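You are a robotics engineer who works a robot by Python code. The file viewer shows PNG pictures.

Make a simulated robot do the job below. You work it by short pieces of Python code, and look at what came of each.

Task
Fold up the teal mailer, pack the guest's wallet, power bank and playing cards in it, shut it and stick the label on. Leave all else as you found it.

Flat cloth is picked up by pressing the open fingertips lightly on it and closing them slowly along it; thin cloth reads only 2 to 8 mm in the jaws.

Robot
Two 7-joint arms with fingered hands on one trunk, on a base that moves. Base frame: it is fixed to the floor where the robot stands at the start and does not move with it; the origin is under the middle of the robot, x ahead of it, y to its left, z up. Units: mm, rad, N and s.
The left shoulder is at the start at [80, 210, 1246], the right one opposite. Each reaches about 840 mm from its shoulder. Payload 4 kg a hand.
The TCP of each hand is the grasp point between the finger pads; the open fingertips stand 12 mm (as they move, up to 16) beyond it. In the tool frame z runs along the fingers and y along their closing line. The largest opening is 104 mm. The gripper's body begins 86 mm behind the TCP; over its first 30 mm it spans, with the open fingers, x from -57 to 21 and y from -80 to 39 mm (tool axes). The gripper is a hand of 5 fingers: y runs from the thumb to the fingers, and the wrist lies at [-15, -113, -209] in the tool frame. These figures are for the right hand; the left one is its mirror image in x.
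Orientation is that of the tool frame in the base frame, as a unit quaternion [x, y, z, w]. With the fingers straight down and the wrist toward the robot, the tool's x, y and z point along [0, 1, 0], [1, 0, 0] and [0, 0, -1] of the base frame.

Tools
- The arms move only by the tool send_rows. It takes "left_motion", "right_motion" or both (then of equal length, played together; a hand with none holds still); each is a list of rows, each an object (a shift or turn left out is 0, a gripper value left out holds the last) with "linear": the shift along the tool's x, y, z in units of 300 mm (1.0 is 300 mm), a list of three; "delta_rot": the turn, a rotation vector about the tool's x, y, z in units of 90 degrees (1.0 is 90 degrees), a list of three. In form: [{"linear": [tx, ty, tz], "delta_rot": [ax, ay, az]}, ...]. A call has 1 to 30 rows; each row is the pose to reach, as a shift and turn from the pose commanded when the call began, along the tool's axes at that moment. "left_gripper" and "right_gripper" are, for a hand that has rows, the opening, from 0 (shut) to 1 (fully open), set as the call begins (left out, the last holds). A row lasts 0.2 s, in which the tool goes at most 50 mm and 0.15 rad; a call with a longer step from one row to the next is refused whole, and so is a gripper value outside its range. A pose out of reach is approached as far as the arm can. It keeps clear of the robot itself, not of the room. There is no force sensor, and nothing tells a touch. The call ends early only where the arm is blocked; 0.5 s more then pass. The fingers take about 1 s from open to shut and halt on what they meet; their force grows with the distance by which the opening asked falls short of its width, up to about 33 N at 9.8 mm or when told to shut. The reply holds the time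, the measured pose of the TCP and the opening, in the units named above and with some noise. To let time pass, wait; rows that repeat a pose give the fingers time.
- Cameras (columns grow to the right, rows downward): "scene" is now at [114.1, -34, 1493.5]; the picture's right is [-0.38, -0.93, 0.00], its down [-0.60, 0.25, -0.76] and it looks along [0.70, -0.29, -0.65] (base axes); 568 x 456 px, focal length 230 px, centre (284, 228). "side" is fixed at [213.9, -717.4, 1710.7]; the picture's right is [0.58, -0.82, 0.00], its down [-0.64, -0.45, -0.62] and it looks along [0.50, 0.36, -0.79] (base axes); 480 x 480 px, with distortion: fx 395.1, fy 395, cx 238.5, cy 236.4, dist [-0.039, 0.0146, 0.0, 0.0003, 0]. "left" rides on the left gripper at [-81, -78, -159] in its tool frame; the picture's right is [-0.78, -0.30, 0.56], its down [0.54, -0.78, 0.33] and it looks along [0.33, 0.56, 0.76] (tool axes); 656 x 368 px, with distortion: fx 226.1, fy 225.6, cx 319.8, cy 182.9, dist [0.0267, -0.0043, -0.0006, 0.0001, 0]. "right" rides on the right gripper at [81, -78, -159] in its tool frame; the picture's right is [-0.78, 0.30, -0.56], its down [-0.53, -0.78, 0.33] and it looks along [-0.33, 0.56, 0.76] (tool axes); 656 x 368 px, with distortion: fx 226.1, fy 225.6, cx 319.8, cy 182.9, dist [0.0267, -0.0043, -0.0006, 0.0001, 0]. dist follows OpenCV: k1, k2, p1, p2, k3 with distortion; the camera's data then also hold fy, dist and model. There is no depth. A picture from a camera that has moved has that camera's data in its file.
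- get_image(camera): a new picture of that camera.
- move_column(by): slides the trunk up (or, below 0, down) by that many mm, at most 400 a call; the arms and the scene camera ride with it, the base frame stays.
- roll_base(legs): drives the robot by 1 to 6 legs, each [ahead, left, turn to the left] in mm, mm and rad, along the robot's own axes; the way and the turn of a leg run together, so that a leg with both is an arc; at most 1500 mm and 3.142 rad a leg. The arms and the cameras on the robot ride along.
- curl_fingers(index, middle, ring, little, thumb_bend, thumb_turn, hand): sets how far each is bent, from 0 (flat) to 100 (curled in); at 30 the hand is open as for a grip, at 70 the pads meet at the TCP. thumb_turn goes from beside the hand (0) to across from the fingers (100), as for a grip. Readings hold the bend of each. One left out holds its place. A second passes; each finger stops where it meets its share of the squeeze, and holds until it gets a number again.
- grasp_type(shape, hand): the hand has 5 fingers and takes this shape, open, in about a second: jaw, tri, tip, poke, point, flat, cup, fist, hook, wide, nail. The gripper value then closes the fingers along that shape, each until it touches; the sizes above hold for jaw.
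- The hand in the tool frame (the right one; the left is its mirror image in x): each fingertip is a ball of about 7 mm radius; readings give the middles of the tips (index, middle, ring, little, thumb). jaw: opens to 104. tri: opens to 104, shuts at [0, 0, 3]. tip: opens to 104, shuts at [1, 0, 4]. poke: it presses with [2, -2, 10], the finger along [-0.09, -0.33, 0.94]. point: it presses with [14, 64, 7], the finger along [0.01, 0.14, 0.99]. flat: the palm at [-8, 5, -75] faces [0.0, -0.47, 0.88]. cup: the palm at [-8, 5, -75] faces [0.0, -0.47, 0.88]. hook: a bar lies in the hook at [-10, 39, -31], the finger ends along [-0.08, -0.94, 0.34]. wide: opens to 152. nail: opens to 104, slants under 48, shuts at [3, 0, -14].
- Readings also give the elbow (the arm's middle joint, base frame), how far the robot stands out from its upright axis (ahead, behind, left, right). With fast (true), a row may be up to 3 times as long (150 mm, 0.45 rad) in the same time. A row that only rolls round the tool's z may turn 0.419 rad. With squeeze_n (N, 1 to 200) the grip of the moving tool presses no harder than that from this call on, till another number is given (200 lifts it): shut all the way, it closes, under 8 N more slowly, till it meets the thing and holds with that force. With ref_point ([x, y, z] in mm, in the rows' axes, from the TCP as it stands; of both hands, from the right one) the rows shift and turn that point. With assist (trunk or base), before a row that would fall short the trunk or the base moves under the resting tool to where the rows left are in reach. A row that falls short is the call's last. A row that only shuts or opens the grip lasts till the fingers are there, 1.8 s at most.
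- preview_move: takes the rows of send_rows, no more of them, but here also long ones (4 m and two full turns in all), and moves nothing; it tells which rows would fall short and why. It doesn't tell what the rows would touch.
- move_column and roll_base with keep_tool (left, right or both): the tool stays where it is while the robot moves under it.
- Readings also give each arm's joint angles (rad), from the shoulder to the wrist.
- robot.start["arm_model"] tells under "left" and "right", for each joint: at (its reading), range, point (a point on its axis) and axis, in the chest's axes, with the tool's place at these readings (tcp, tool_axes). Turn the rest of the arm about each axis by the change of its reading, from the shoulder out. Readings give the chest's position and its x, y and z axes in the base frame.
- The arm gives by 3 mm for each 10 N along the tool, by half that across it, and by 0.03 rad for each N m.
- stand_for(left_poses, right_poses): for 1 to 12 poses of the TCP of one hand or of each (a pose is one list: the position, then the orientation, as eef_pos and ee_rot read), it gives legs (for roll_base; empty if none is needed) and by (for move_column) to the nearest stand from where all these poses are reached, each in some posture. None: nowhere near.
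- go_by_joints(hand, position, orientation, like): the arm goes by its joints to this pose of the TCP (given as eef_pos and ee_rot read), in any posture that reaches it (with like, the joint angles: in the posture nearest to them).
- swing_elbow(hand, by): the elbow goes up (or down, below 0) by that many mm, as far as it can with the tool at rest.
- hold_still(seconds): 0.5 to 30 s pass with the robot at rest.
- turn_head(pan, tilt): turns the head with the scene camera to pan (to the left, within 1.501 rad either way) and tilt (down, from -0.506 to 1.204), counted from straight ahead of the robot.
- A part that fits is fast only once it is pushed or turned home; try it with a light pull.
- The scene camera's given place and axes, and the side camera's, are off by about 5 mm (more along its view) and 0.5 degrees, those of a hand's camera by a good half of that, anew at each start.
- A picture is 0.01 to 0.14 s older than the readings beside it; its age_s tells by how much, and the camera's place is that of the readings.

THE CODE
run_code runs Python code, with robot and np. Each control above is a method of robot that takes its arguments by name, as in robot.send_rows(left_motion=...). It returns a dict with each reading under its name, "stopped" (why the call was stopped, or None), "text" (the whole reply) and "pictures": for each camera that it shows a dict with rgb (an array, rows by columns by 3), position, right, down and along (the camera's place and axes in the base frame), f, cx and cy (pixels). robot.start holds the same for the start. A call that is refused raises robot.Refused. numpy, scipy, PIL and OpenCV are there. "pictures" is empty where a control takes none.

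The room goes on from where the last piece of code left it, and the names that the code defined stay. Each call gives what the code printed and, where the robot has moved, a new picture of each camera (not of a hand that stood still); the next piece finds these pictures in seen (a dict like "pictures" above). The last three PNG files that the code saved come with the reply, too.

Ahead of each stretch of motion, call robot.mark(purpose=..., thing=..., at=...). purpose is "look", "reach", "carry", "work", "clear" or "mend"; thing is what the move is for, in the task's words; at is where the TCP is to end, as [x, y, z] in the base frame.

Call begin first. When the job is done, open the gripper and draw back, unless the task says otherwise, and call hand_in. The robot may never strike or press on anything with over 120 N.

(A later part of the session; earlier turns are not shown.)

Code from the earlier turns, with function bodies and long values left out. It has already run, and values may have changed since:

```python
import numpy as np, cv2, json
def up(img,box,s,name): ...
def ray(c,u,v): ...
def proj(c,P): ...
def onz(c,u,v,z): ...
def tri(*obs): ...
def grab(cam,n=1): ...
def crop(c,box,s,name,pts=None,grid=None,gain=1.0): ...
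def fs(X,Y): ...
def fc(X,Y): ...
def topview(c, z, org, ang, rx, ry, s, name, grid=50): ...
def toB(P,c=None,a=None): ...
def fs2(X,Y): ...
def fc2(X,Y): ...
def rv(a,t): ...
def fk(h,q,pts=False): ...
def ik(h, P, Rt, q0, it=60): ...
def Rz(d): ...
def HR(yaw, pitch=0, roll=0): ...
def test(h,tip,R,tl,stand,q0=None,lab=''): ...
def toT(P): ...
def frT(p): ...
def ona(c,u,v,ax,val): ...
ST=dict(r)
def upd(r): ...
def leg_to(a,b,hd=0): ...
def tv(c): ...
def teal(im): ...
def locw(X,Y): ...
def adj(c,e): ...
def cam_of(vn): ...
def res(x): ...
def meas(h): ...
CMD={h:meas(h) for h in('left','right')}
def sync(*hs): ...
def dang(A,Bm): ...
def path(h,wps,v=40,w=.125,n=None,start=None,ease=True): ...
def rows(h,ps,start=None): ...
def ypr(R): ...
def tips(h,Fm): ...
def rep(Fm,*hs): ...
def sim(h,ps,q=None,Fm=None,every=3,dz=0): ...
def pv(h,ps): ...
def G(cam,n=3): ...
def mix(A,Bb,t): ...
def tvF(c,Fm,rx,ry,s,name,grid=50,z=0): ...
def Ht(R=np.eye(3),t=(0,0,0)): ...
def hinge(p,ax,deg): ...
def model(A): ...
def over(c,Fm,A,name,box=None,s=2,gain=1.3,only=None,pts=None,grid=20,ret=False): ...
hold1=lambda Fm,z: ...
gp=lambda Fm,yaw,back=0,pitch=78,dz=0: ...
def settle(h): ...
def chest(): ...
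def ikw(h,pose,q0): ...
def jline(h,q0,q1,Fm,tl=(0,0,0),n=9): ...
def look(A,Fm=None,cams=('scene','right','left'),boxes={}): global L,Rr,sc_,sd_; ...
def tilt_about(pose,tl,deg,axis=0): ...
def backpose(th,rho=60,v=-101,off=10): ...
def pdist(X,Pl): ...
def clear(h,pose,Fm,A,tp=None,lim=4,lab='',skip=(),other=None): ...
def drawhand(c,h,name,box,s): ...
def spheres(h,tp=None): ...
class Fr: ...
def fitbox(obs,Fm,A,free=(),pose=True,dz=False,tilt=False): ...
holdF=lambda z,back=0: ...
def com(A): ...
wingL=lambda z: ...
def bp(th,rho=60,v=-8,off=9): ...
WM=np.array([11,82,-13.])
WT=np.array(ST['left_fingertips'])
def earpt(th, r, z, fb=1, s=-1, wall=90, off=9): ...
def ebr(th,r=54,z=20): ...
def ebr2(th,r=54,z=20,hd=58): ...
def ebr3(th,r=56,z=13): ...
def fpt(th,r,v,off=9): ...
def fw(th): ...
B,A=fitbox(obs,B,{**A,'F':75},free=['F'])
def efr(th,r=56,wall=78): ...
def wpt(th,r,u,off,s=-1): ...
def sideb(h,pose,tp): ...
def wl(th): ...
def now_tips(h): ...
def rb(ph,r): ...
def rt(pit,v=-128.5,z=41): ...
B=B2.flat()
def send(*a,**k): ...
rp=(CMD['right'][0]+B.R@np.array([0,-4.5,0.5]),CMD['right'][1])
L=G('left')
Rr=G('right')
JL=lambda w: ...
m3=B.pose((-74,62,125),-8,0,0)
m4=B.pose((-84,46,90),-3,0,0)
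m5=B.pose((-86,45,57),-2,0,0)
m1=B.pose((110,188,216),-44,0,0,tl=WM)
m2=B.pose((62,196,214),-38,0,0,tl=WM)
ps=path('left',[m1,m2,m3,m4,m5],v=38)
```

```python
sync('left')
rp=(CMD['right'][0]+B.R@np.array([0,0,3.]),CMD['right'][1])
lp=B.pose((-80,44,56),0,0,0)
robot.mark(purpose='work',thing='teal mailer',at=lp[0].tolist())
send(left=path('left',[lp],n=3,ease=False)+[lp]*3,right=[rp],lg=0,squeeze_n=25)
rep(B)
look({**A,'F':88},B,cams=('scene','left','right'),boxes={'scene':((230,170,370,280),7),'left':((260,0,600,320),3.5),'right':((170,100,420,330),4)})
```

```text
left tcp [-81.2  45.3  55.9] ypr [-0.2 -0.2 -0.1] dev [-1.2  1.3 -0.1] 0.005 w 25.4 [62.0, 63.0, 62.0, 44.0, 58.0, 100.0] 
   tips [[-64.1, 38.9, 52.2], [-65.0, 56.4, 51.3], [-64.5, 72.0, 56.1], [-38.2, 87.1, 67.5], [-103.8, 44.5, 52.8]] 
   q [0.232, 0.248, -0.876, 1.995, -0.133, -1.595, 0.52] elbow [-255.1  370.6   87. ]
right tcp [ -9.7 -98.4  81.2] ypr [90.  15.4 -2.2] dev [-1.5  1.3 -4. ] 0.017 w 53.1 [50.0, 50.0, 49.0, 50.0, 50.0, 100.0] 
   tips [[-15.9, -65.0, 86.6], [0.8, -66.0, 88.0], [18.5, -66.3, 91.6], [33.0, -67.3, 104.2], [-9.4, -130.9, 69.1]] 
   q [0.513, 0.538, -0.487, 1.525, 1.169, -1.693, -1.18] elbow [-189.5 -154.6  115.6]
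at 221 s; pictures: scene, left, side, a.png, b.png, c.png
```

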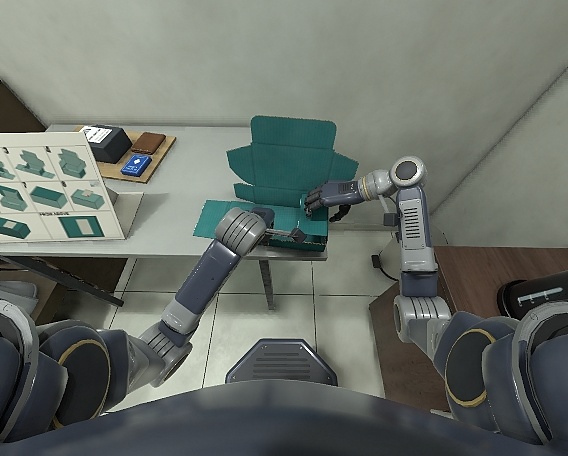

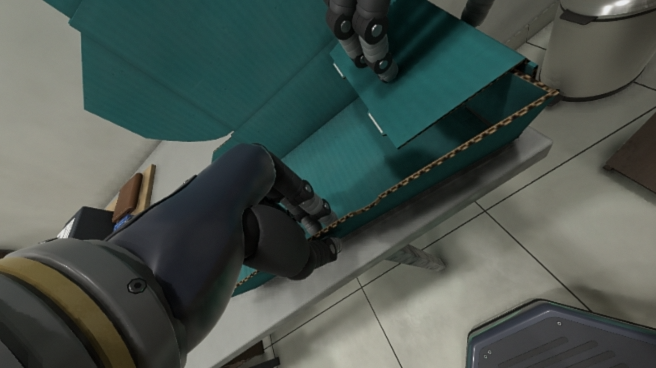

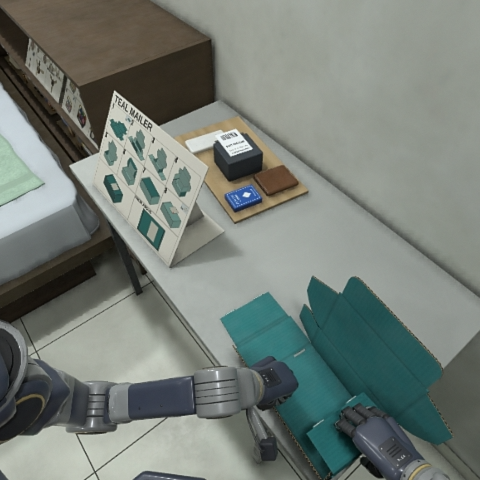

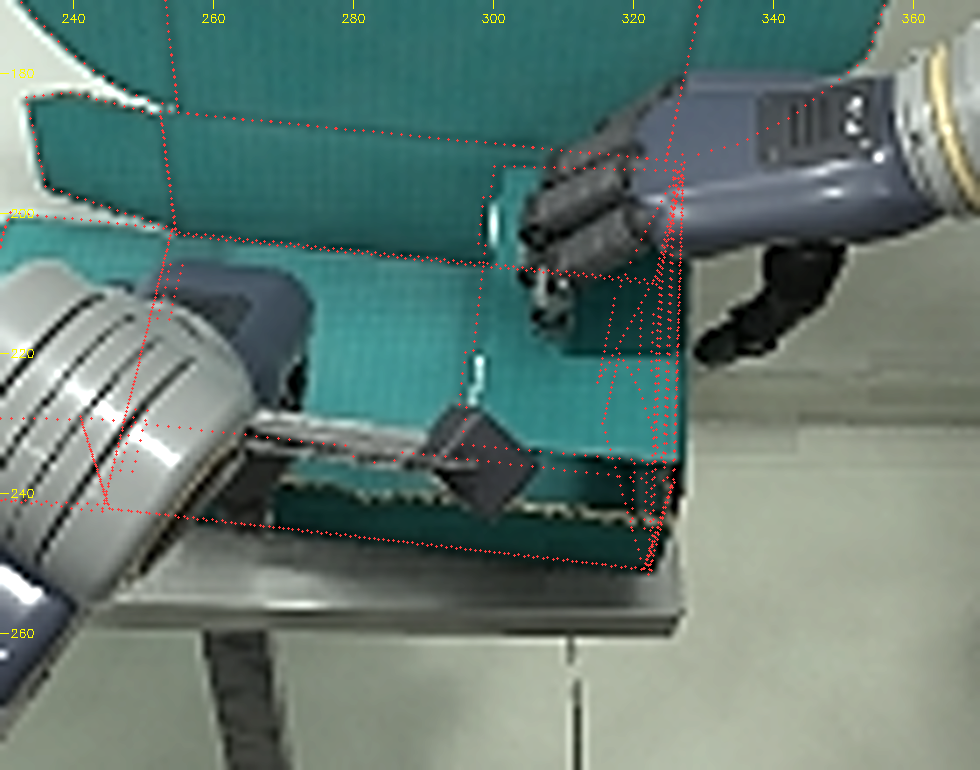

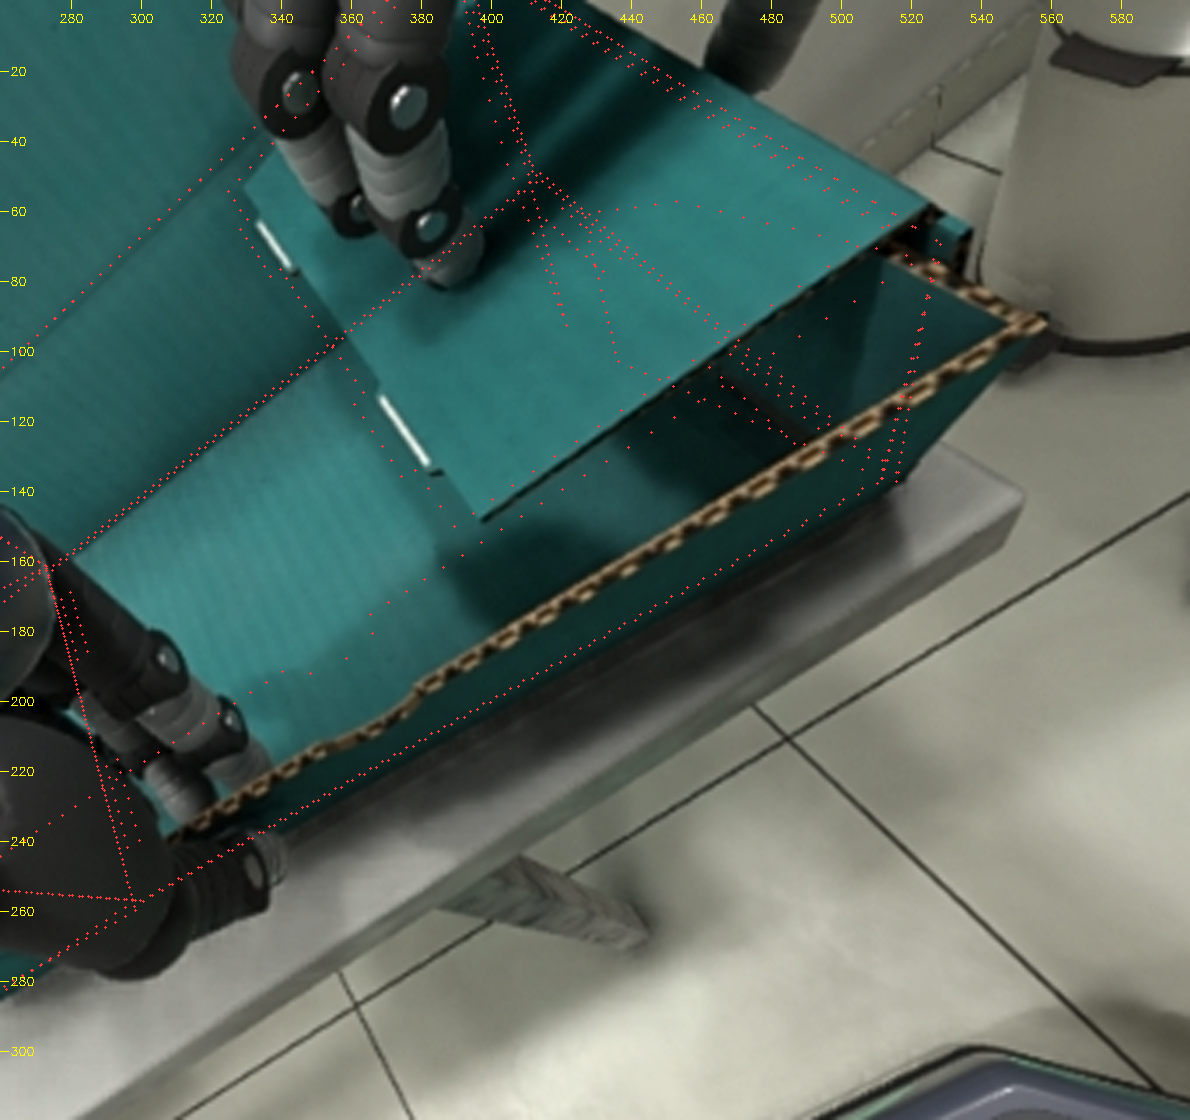

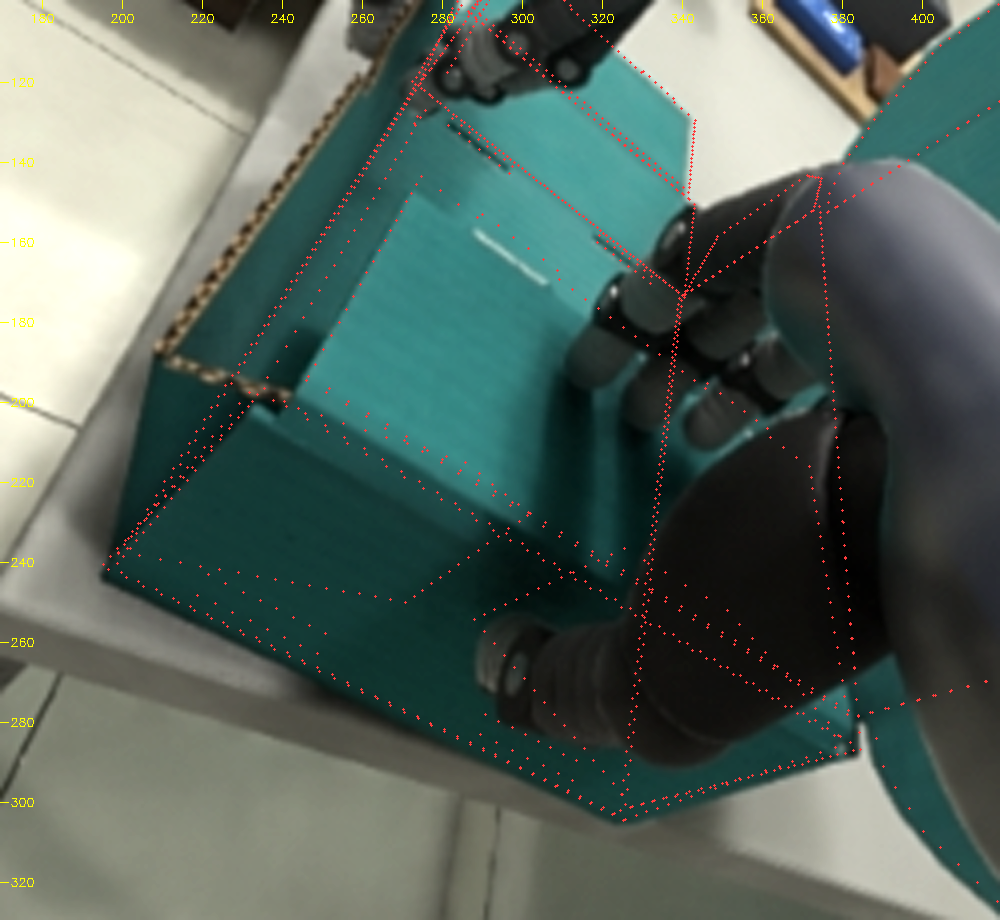

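```python
print(now_tips('left').round(1))
rp=(CMD['right'][0]+B.R@np.array([0,0,5.]),CMD['right'][1])
send(left=[CMD['left']]*3,right=[rp]*3)
rep(B)
look({**A,'F':88},B,cams=('scene','left','right'),boxes={'scene':((230,170,370,280),7),'left':((260,0,600,320),3.5),'right':((170,100,420,330),4)})
```

```text
[[ -5.2   2.1   5.3]
 [ 12.2   2.4   5.3]
 [ 27.8   3.5   1.3]
 [ 44.5  41.  -10.7]
 [  1.6 -18.1   3.3]]
left tcp [-81.   45.1  55.9] ypr [-0.3 -0.  -0.3] dev [-1.   1.1 -0.1] 0.007 w 2.5 [71.0, 72.0, 71.0, 46.0, 65.0, 100.0] 
   tips [[-80.5, 37.8, 52.5], [-78.7, 55.8, 53.3], [-79.8, 72.3, 56.2], [-39.7, 87.0, 67.8], [-92.6, 43.1, 53.9]] 
   q [0.234, 0.246, -0.876, 1.997, -0.134, -1.592, 0.517] elbow [-261.2  371.1   82.3]
right tcp [-10.4 -97.7  84.5] ypr [89.9 15.  -2.2] dev [-2.2  2.  -5.7] 0.025 w 52.0 [50.0, 50.0, 49.0, 50.0, 50.0, 100.0] 
   tips [[-16.6, -64.2, 89.6], [1.6, -64.3, 88.8], [17.9, -65.6, 94.6], [32.4, -66.5, 107.2], [-10.1, -130.3, 72.7]] 
   q [0.513, 0.541, -0.487, 1.534, 1.168, -1.703, -1.166] elbow [-193.2 -151.8  113.9]
at 223 s; pictures: scene, side, a.png, b.png, c.png
```

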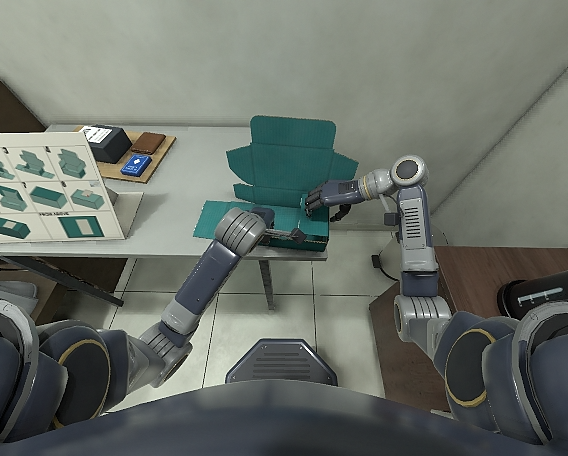

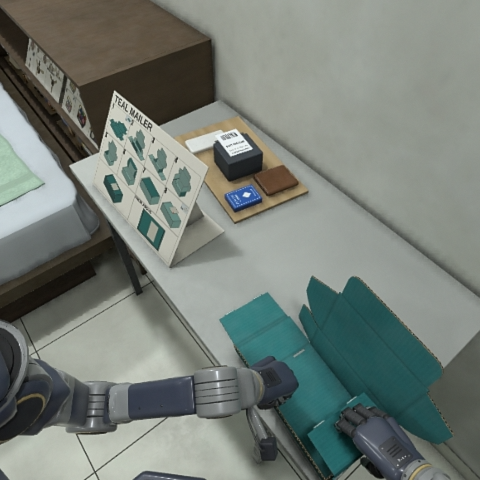

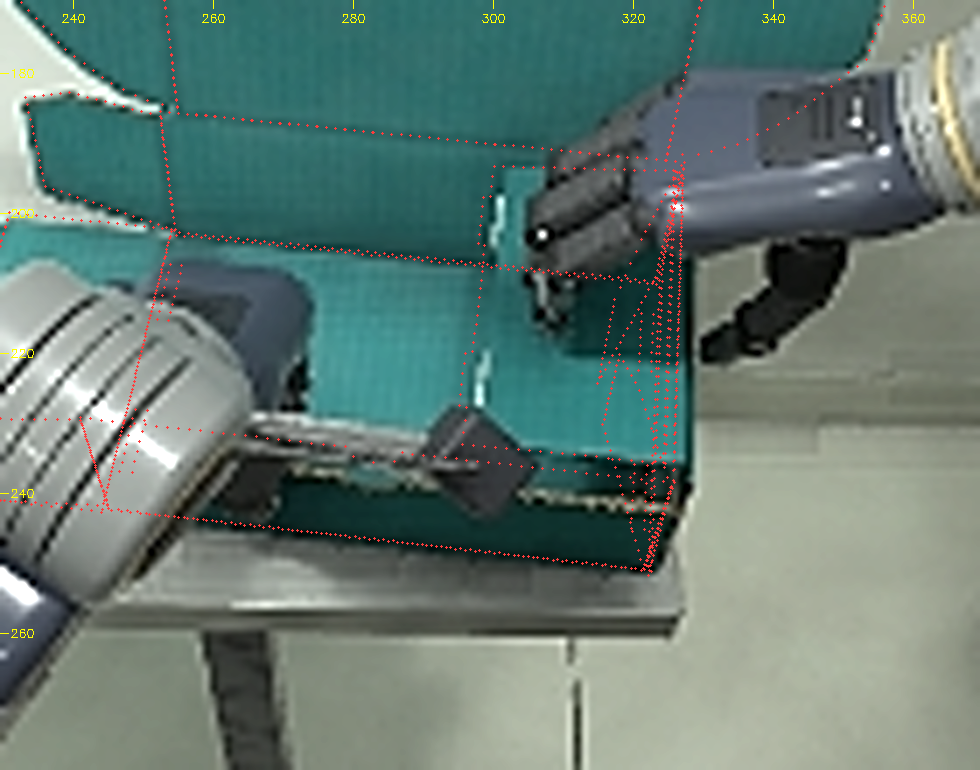

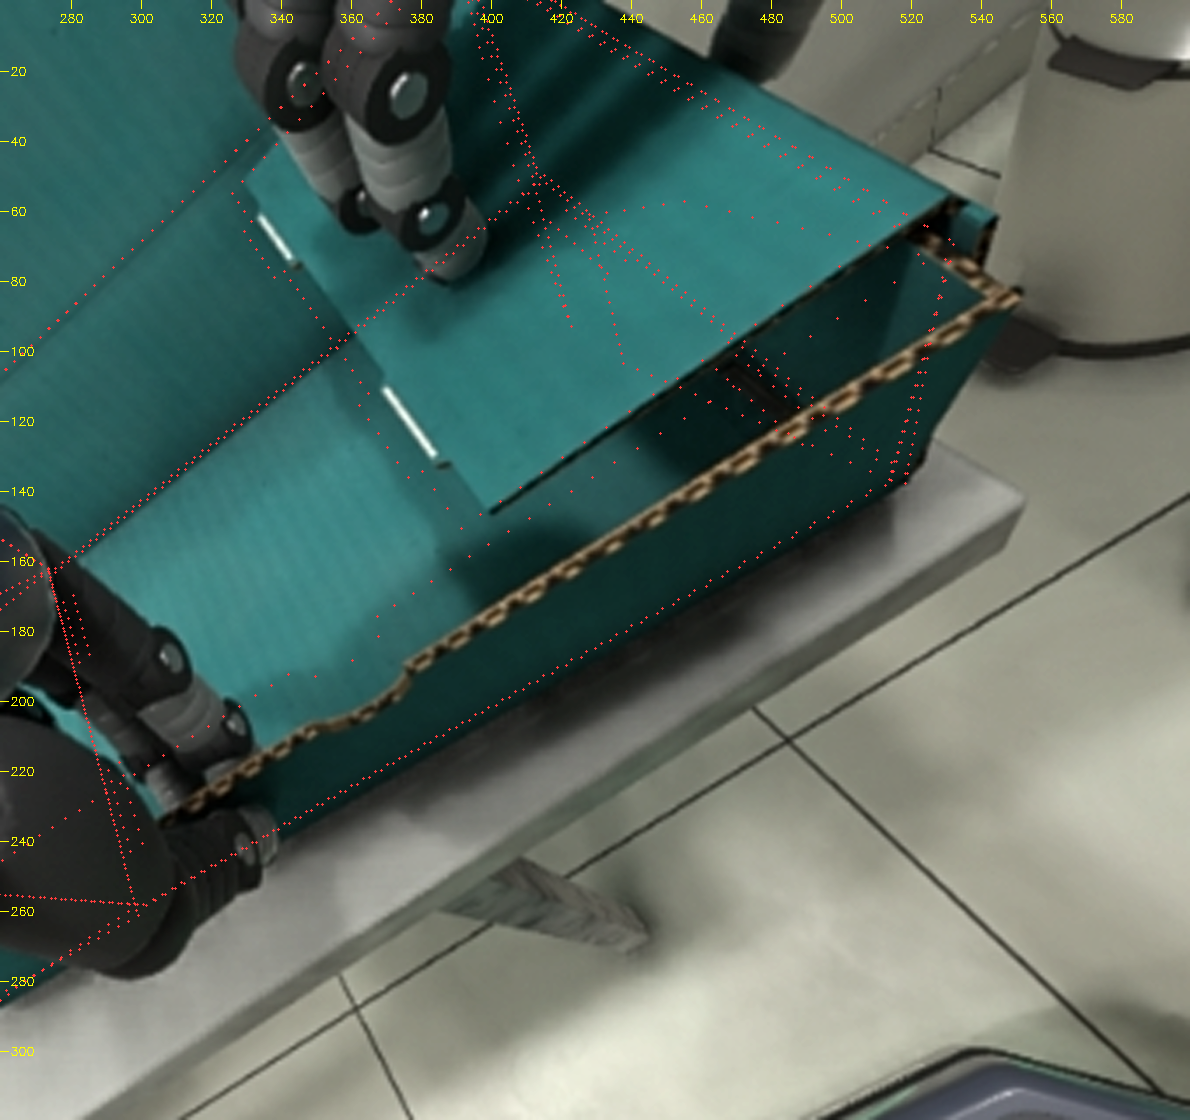

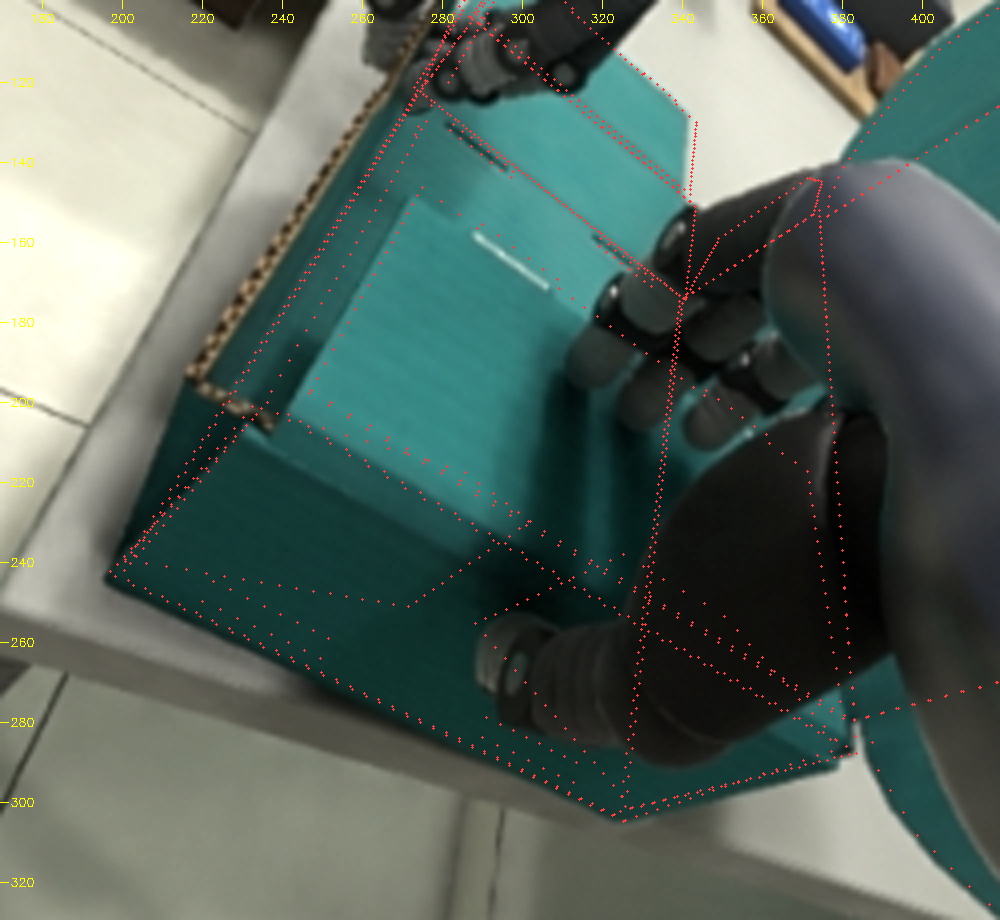

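```python
sync('right');CMD['right']=(CMD['right'][0]-[0,0,2.5],CMD['right'][1])
lp1=B.pose((-72,44,56.5),0,0,0);lp2=B.pose((-71.5,44,53),0,0,0)
send(left=path('left',[lp1],n=2,ease=False)+[lp2])
rep(B)
look({**A,'F':88,'oR':88},B,cams=('scene','left','right'),boxes={'scene':((230,170,370,280),7),'left':((260,0,600,320),3.5),'right':((170,100,420,330),4)})
```

```text
left tcp [-73.   44.2  56.5] ypr [-0.5  0.1 -0.2] dev [-1.5  0.2  3.5] 0.010 w 2.8 [71.0, 72.0, 71.0, 46.0, 65.0, 100.0] 
   tips [[-72.6, 36.9, 53.1], [-71.9, 54.7, 54.5], [-71.8, 71.4, 56.8], [-31.7, 86.0, 68.5], [-84.2, 43.7, 55.3]] 
   q [0.225, 0.274, -0.867, 1.97, -0.113, -1.585, 0.524] elbow [-249.5  372.    90.3]
right tcp [-10.5 -97.7  84.8] ypr [89.9 15.  -2.2] dev [-0.1 -0.   2.8] 0.000 w 53.2 [50.0, 50.0, 49.0, 50.0, 50.0, 100.0] 
   tips [[-16.7, -64.3, 89.9], [0.4, -63.3, 91.2], [17.8, -65.6, 94.9], [32.3, -66.5, 107.5], [-10.2, -130.4, 73.0]] 
   q [0.513, 0.543, -0.487, 1.534, 1.166, -1.702, -1.166] elbow [-193.2 -151.8  113.9]
at 223 s; pictures: scene, left, side, a.png, b.png, c.png
```

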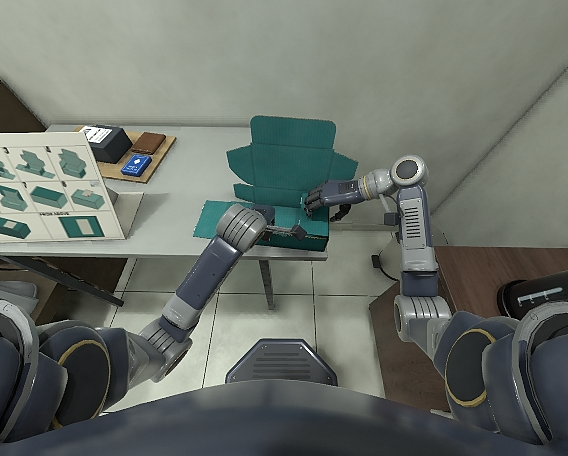

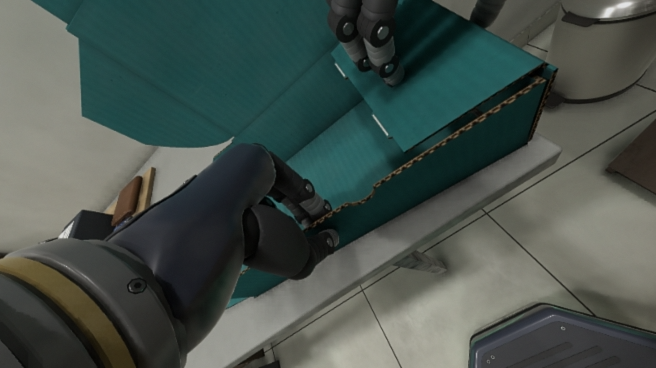

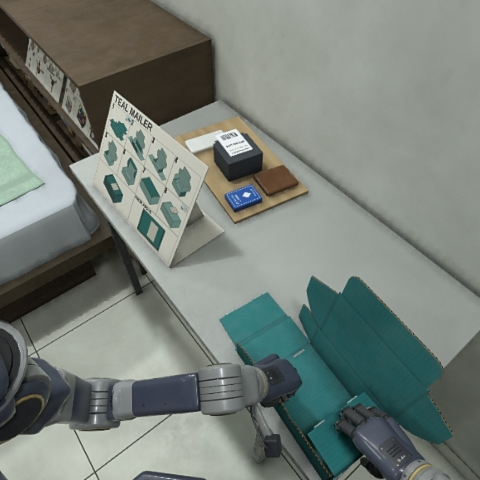

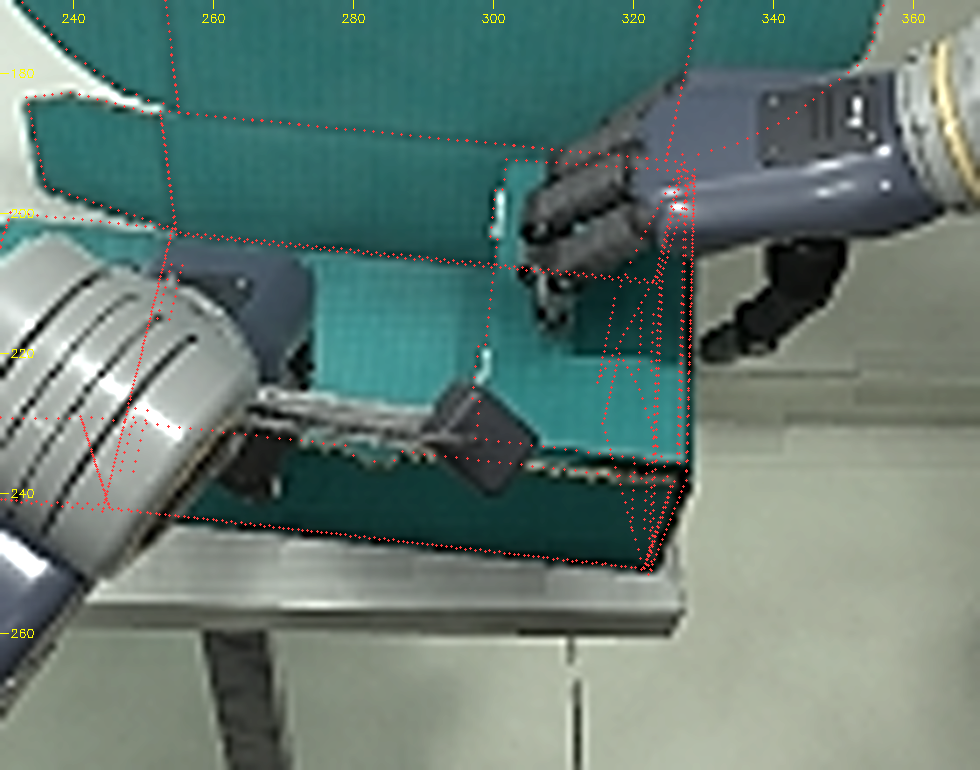

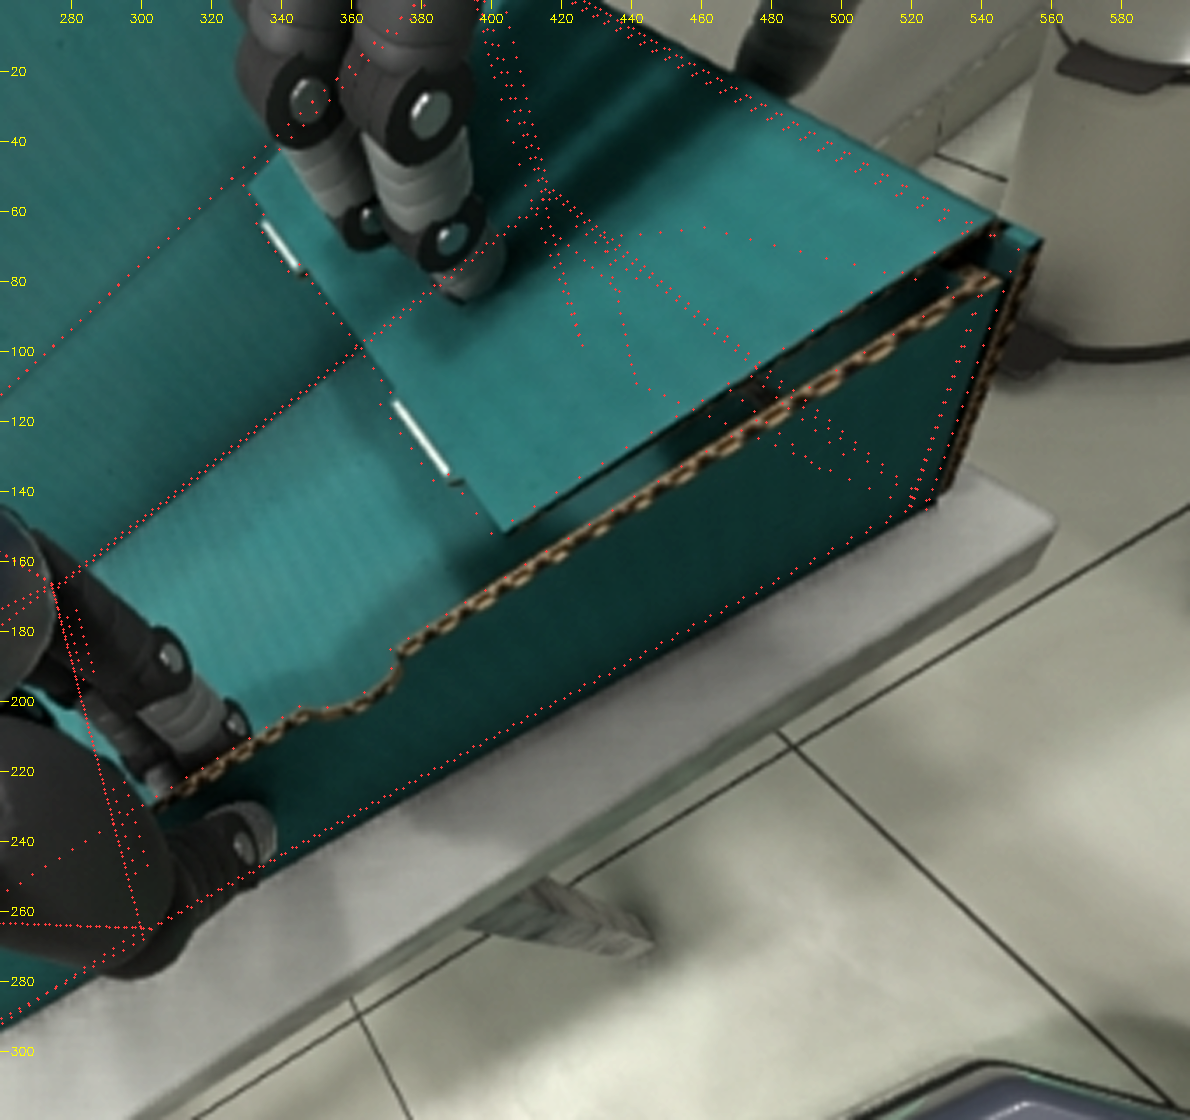

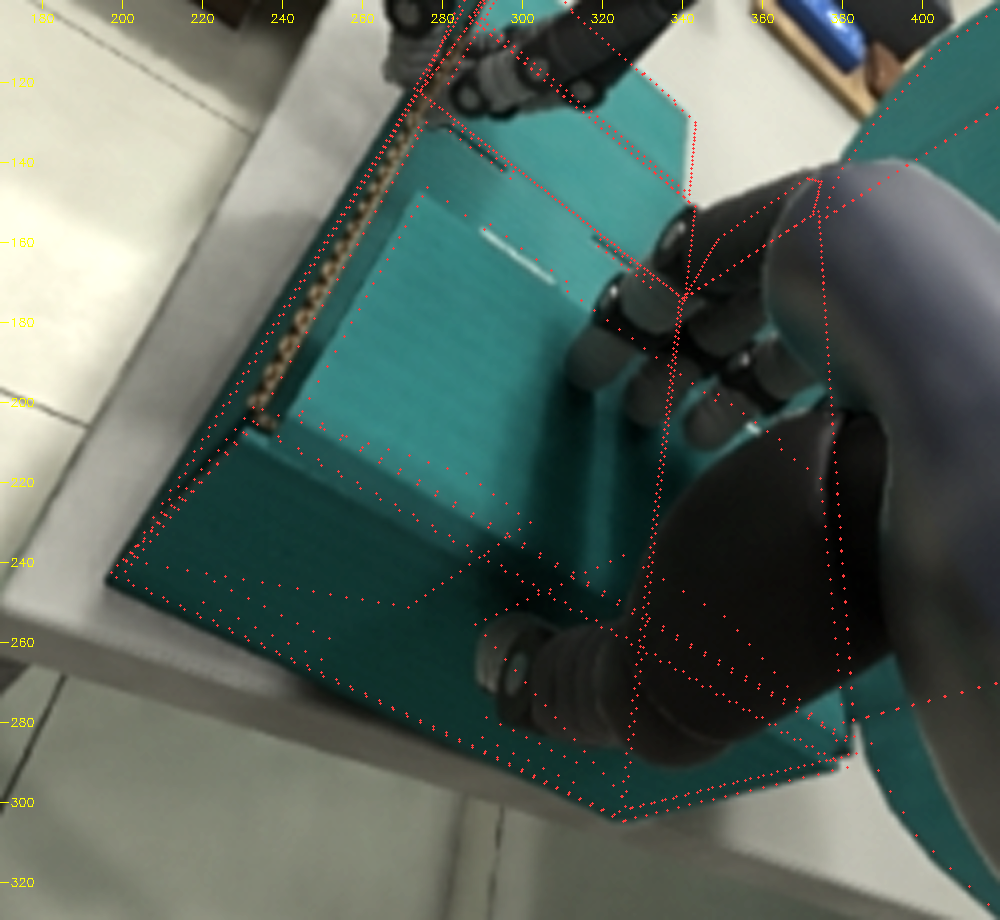

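```python
A.update(F=88.5,eFR=90,eBR=90,oR=88)
ws=[rt(12,-129.5,58),rt(7,-128.5,46),rt(3,-128,41)]
robot.mark(purpose='work',thing='teal mailer',at=ws[-1][0].tolist())
send(right=path('right',ws,v=7,w=.06))
rep(B);print(ST['right_fingertips'])
look({**A,'sR':68,'iR':68},B,cams=('scene','left','right'),boxes={'scene':((230,170,370,280),7),'left':((260,0,600,320),3.5),'right':((170,100,420,330),4)})
```

```text
left tcp [-72.7  44.   56.4] ypr [-0.4  0.1 -0.3] dev [-1.2 -0.   3.4] 0.009 w 2.8 [71.0, 72.0, 72.0, 45.0, 65.0, 100.0] 
   tips [[-71.4, 37.6, 54.6], [-71.6, 54.4, 54.3], [-72.3, 72.3, 56.2], [-31.3, 86.3, 68.5], [-83.8, 43.8, 55.4]] 
   q [0.227, 0.274, -0.866, 1.97, -0.11, -1.583, 0.52] elbow [-249.5  372.    90.3]
right tcp [-10.7 -93.8  48.4] ypr [90.   3.   0.2] dev [ 0.8 -1.6  3.3] 0.004 w 53.4 [50.0, 50.0, 49.0, 50.0, 50.0, 100.0] 
   tips [[-16.7, -60.0, 46.7], [0.4, -58.9, 47.1], [17.9, -60.5, 50.4], [32.9, -58.8, 62.4], [-10.9, -128.2, 43.6]] 
   q [0.45, 0.572, -0.578, 1.491, 0.991, -1.691, -1.091] elbow [-180.4 -152.6  121.3]
[[6.0, 33.7, 3.5], [-11.1, 34.8, 3.1], [-28.6, 33.4, -0.4], [-43.6, 35.7, -12.3], [0.1, -34.6, 3.0]]
at 225 s; pictures: scene, right, side, a.png, b.png, c.png
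```

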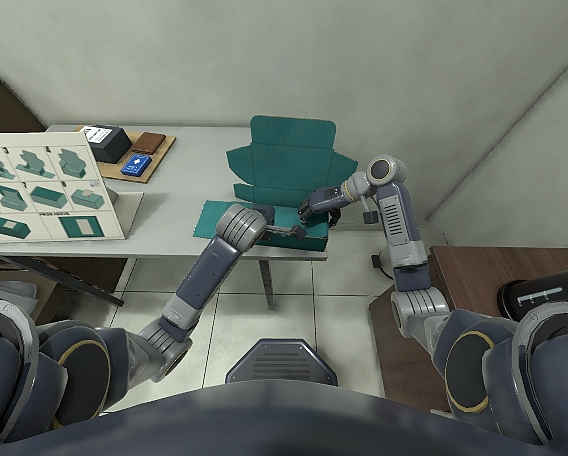

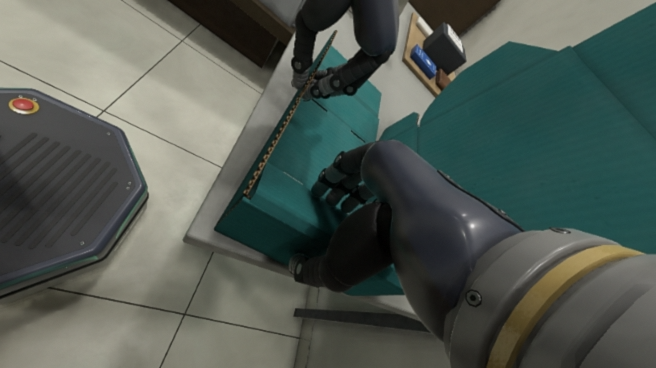

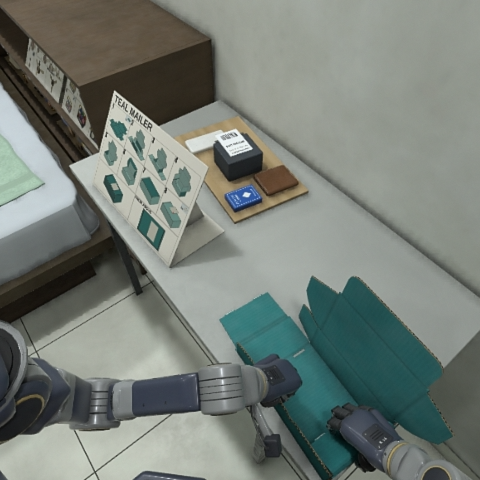

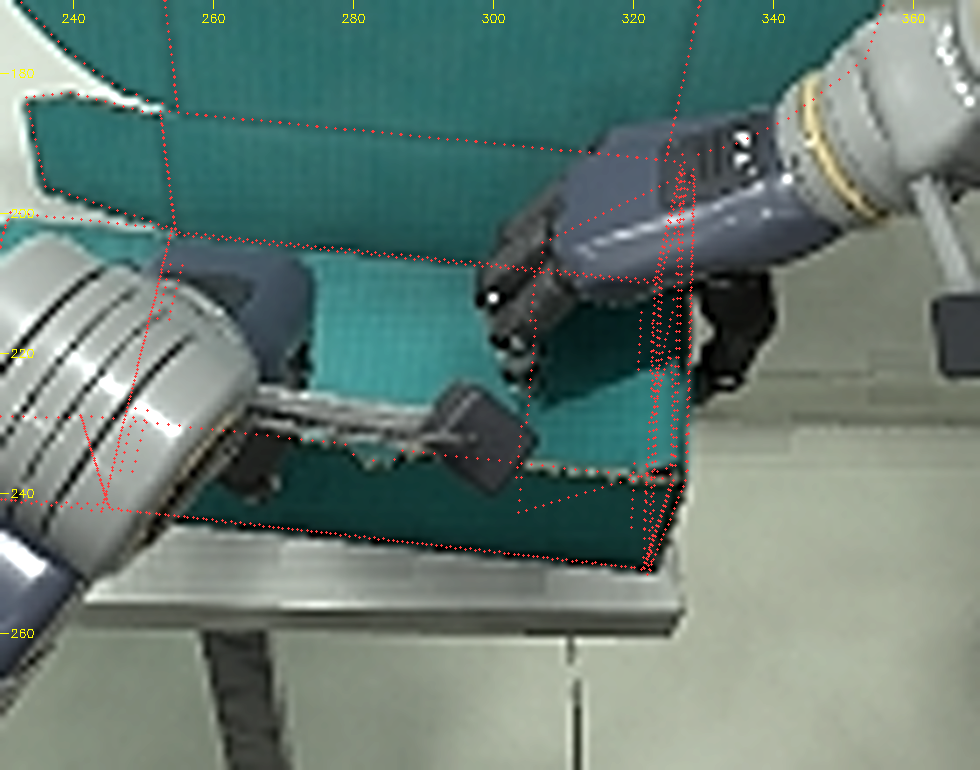

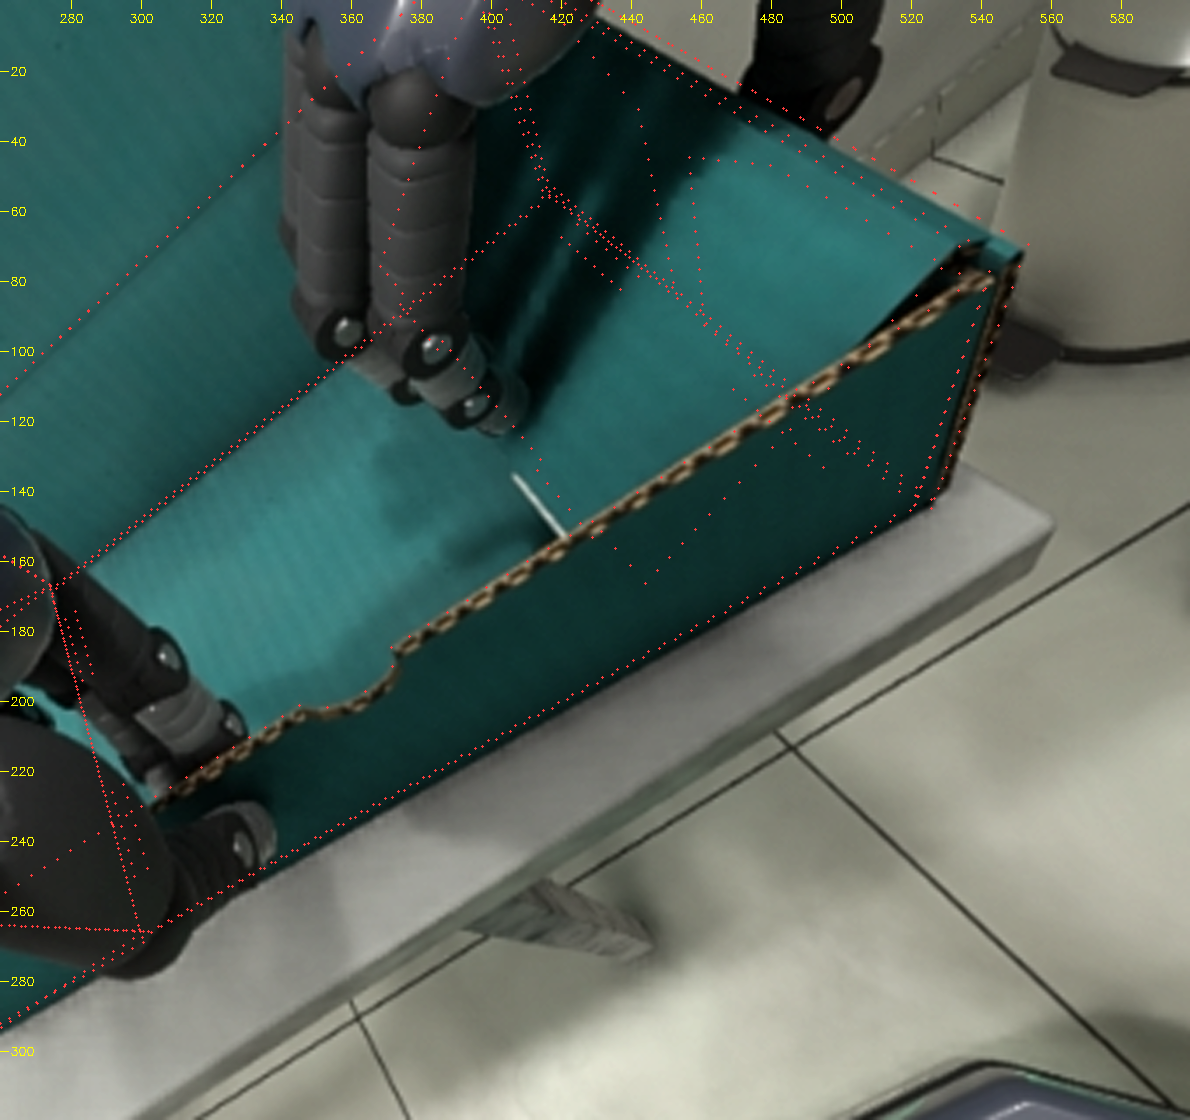

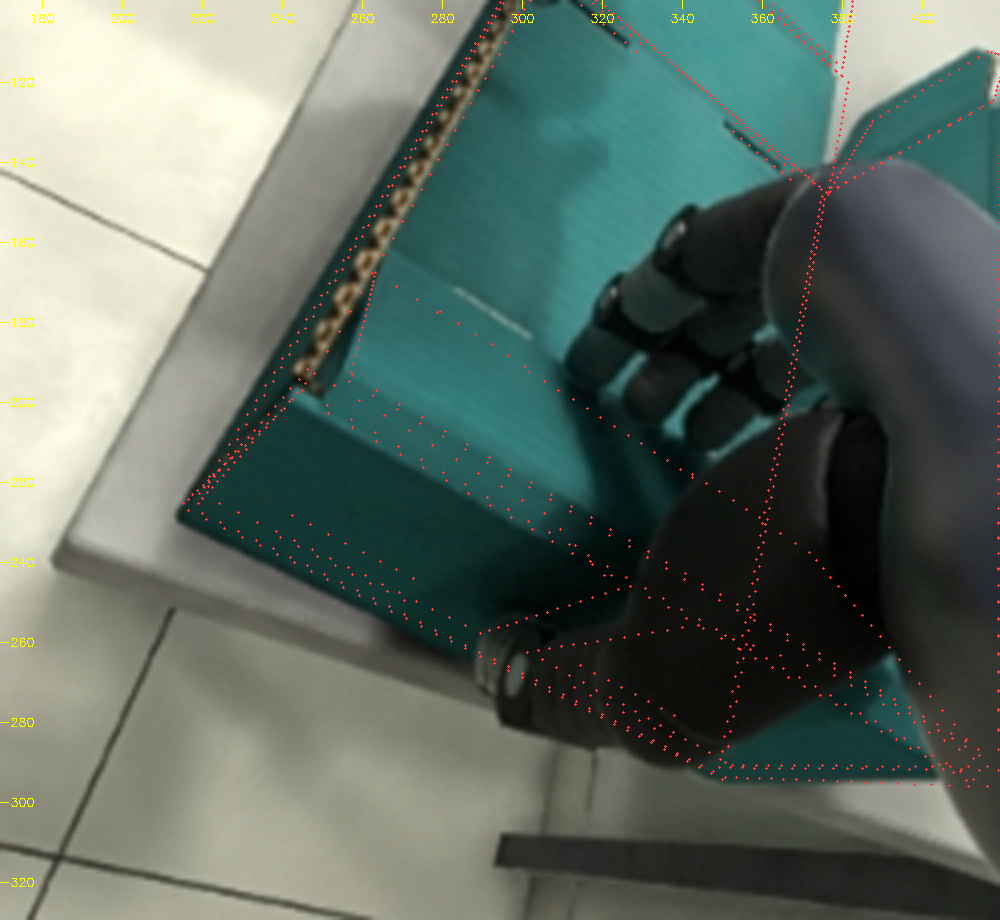

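```python
pc=B.pose((-11,-113.5,42),90,0,0)
ps=path('right',[pc],n=6,ease=False)
send(right=ps+[pc]*4,rg=0,squeeze_n=200)
rep(B);print(ST['right_fingertips'])
look({**A,'oR':90,'sR':90,'iR':90},B,cams=('scene','left','right'),boxes={'scene':((230,170,370,280),7),'left':((260,0,600,320),3.5),'right':((170,100,420,330),4)})
```

```text
left tcp [-72.7  44.   56.6] ypr [-0.5  0.  -0.4] dev [-1.2  0.   3.6] 0.011 w 2.5 [71.0, 72.0, 72.0, 45.0, 65.0, 100.0] 
   tips [[-71.5, 37.7, 54.8], [-71.6, 54.5, 54.5], [-71.6, 70.5, 56.6], [-31.3, 86.4, 68.6], [-83.3, 44.7, 55.2]] 
   q [0.227, 0.274, -0.866, 1.97, -0.11, -1.583, 0.52] elbow [-248.9  374.2   90.9]
right tcp [ -10.1 -114.6   44.2] ypr [90.2 -0.2  0.1] dev [ 0.9 -1.1  2.2] 0.006 w 28.5 [59.0, 59.0, 58.0, 63.0, 61.0, 100.0] 
   tips [[-16.2, -93.6, 39.7], [0.4, -92.9, 40.2], [17.9, -91.5, 43.9], [33.1, -96.0, 55.7], [-11.0, -128.0, 43.7]] 
   q [0.482, 0.579, -0.586, 1.494, 0.96, -1.733, -1.114] elbow [-178.4 -160.3  120.2]
[[6.0, 21.0, 4.4], [-10.6, 21.6, 3.9], [-28.1, 23.0, 0.2], [-43.3, 18.3, -11.6], [0.9, -13.4, 0.6]]
at 228 s; pictures: scene, right, side, a.png, b.png, c.png
```

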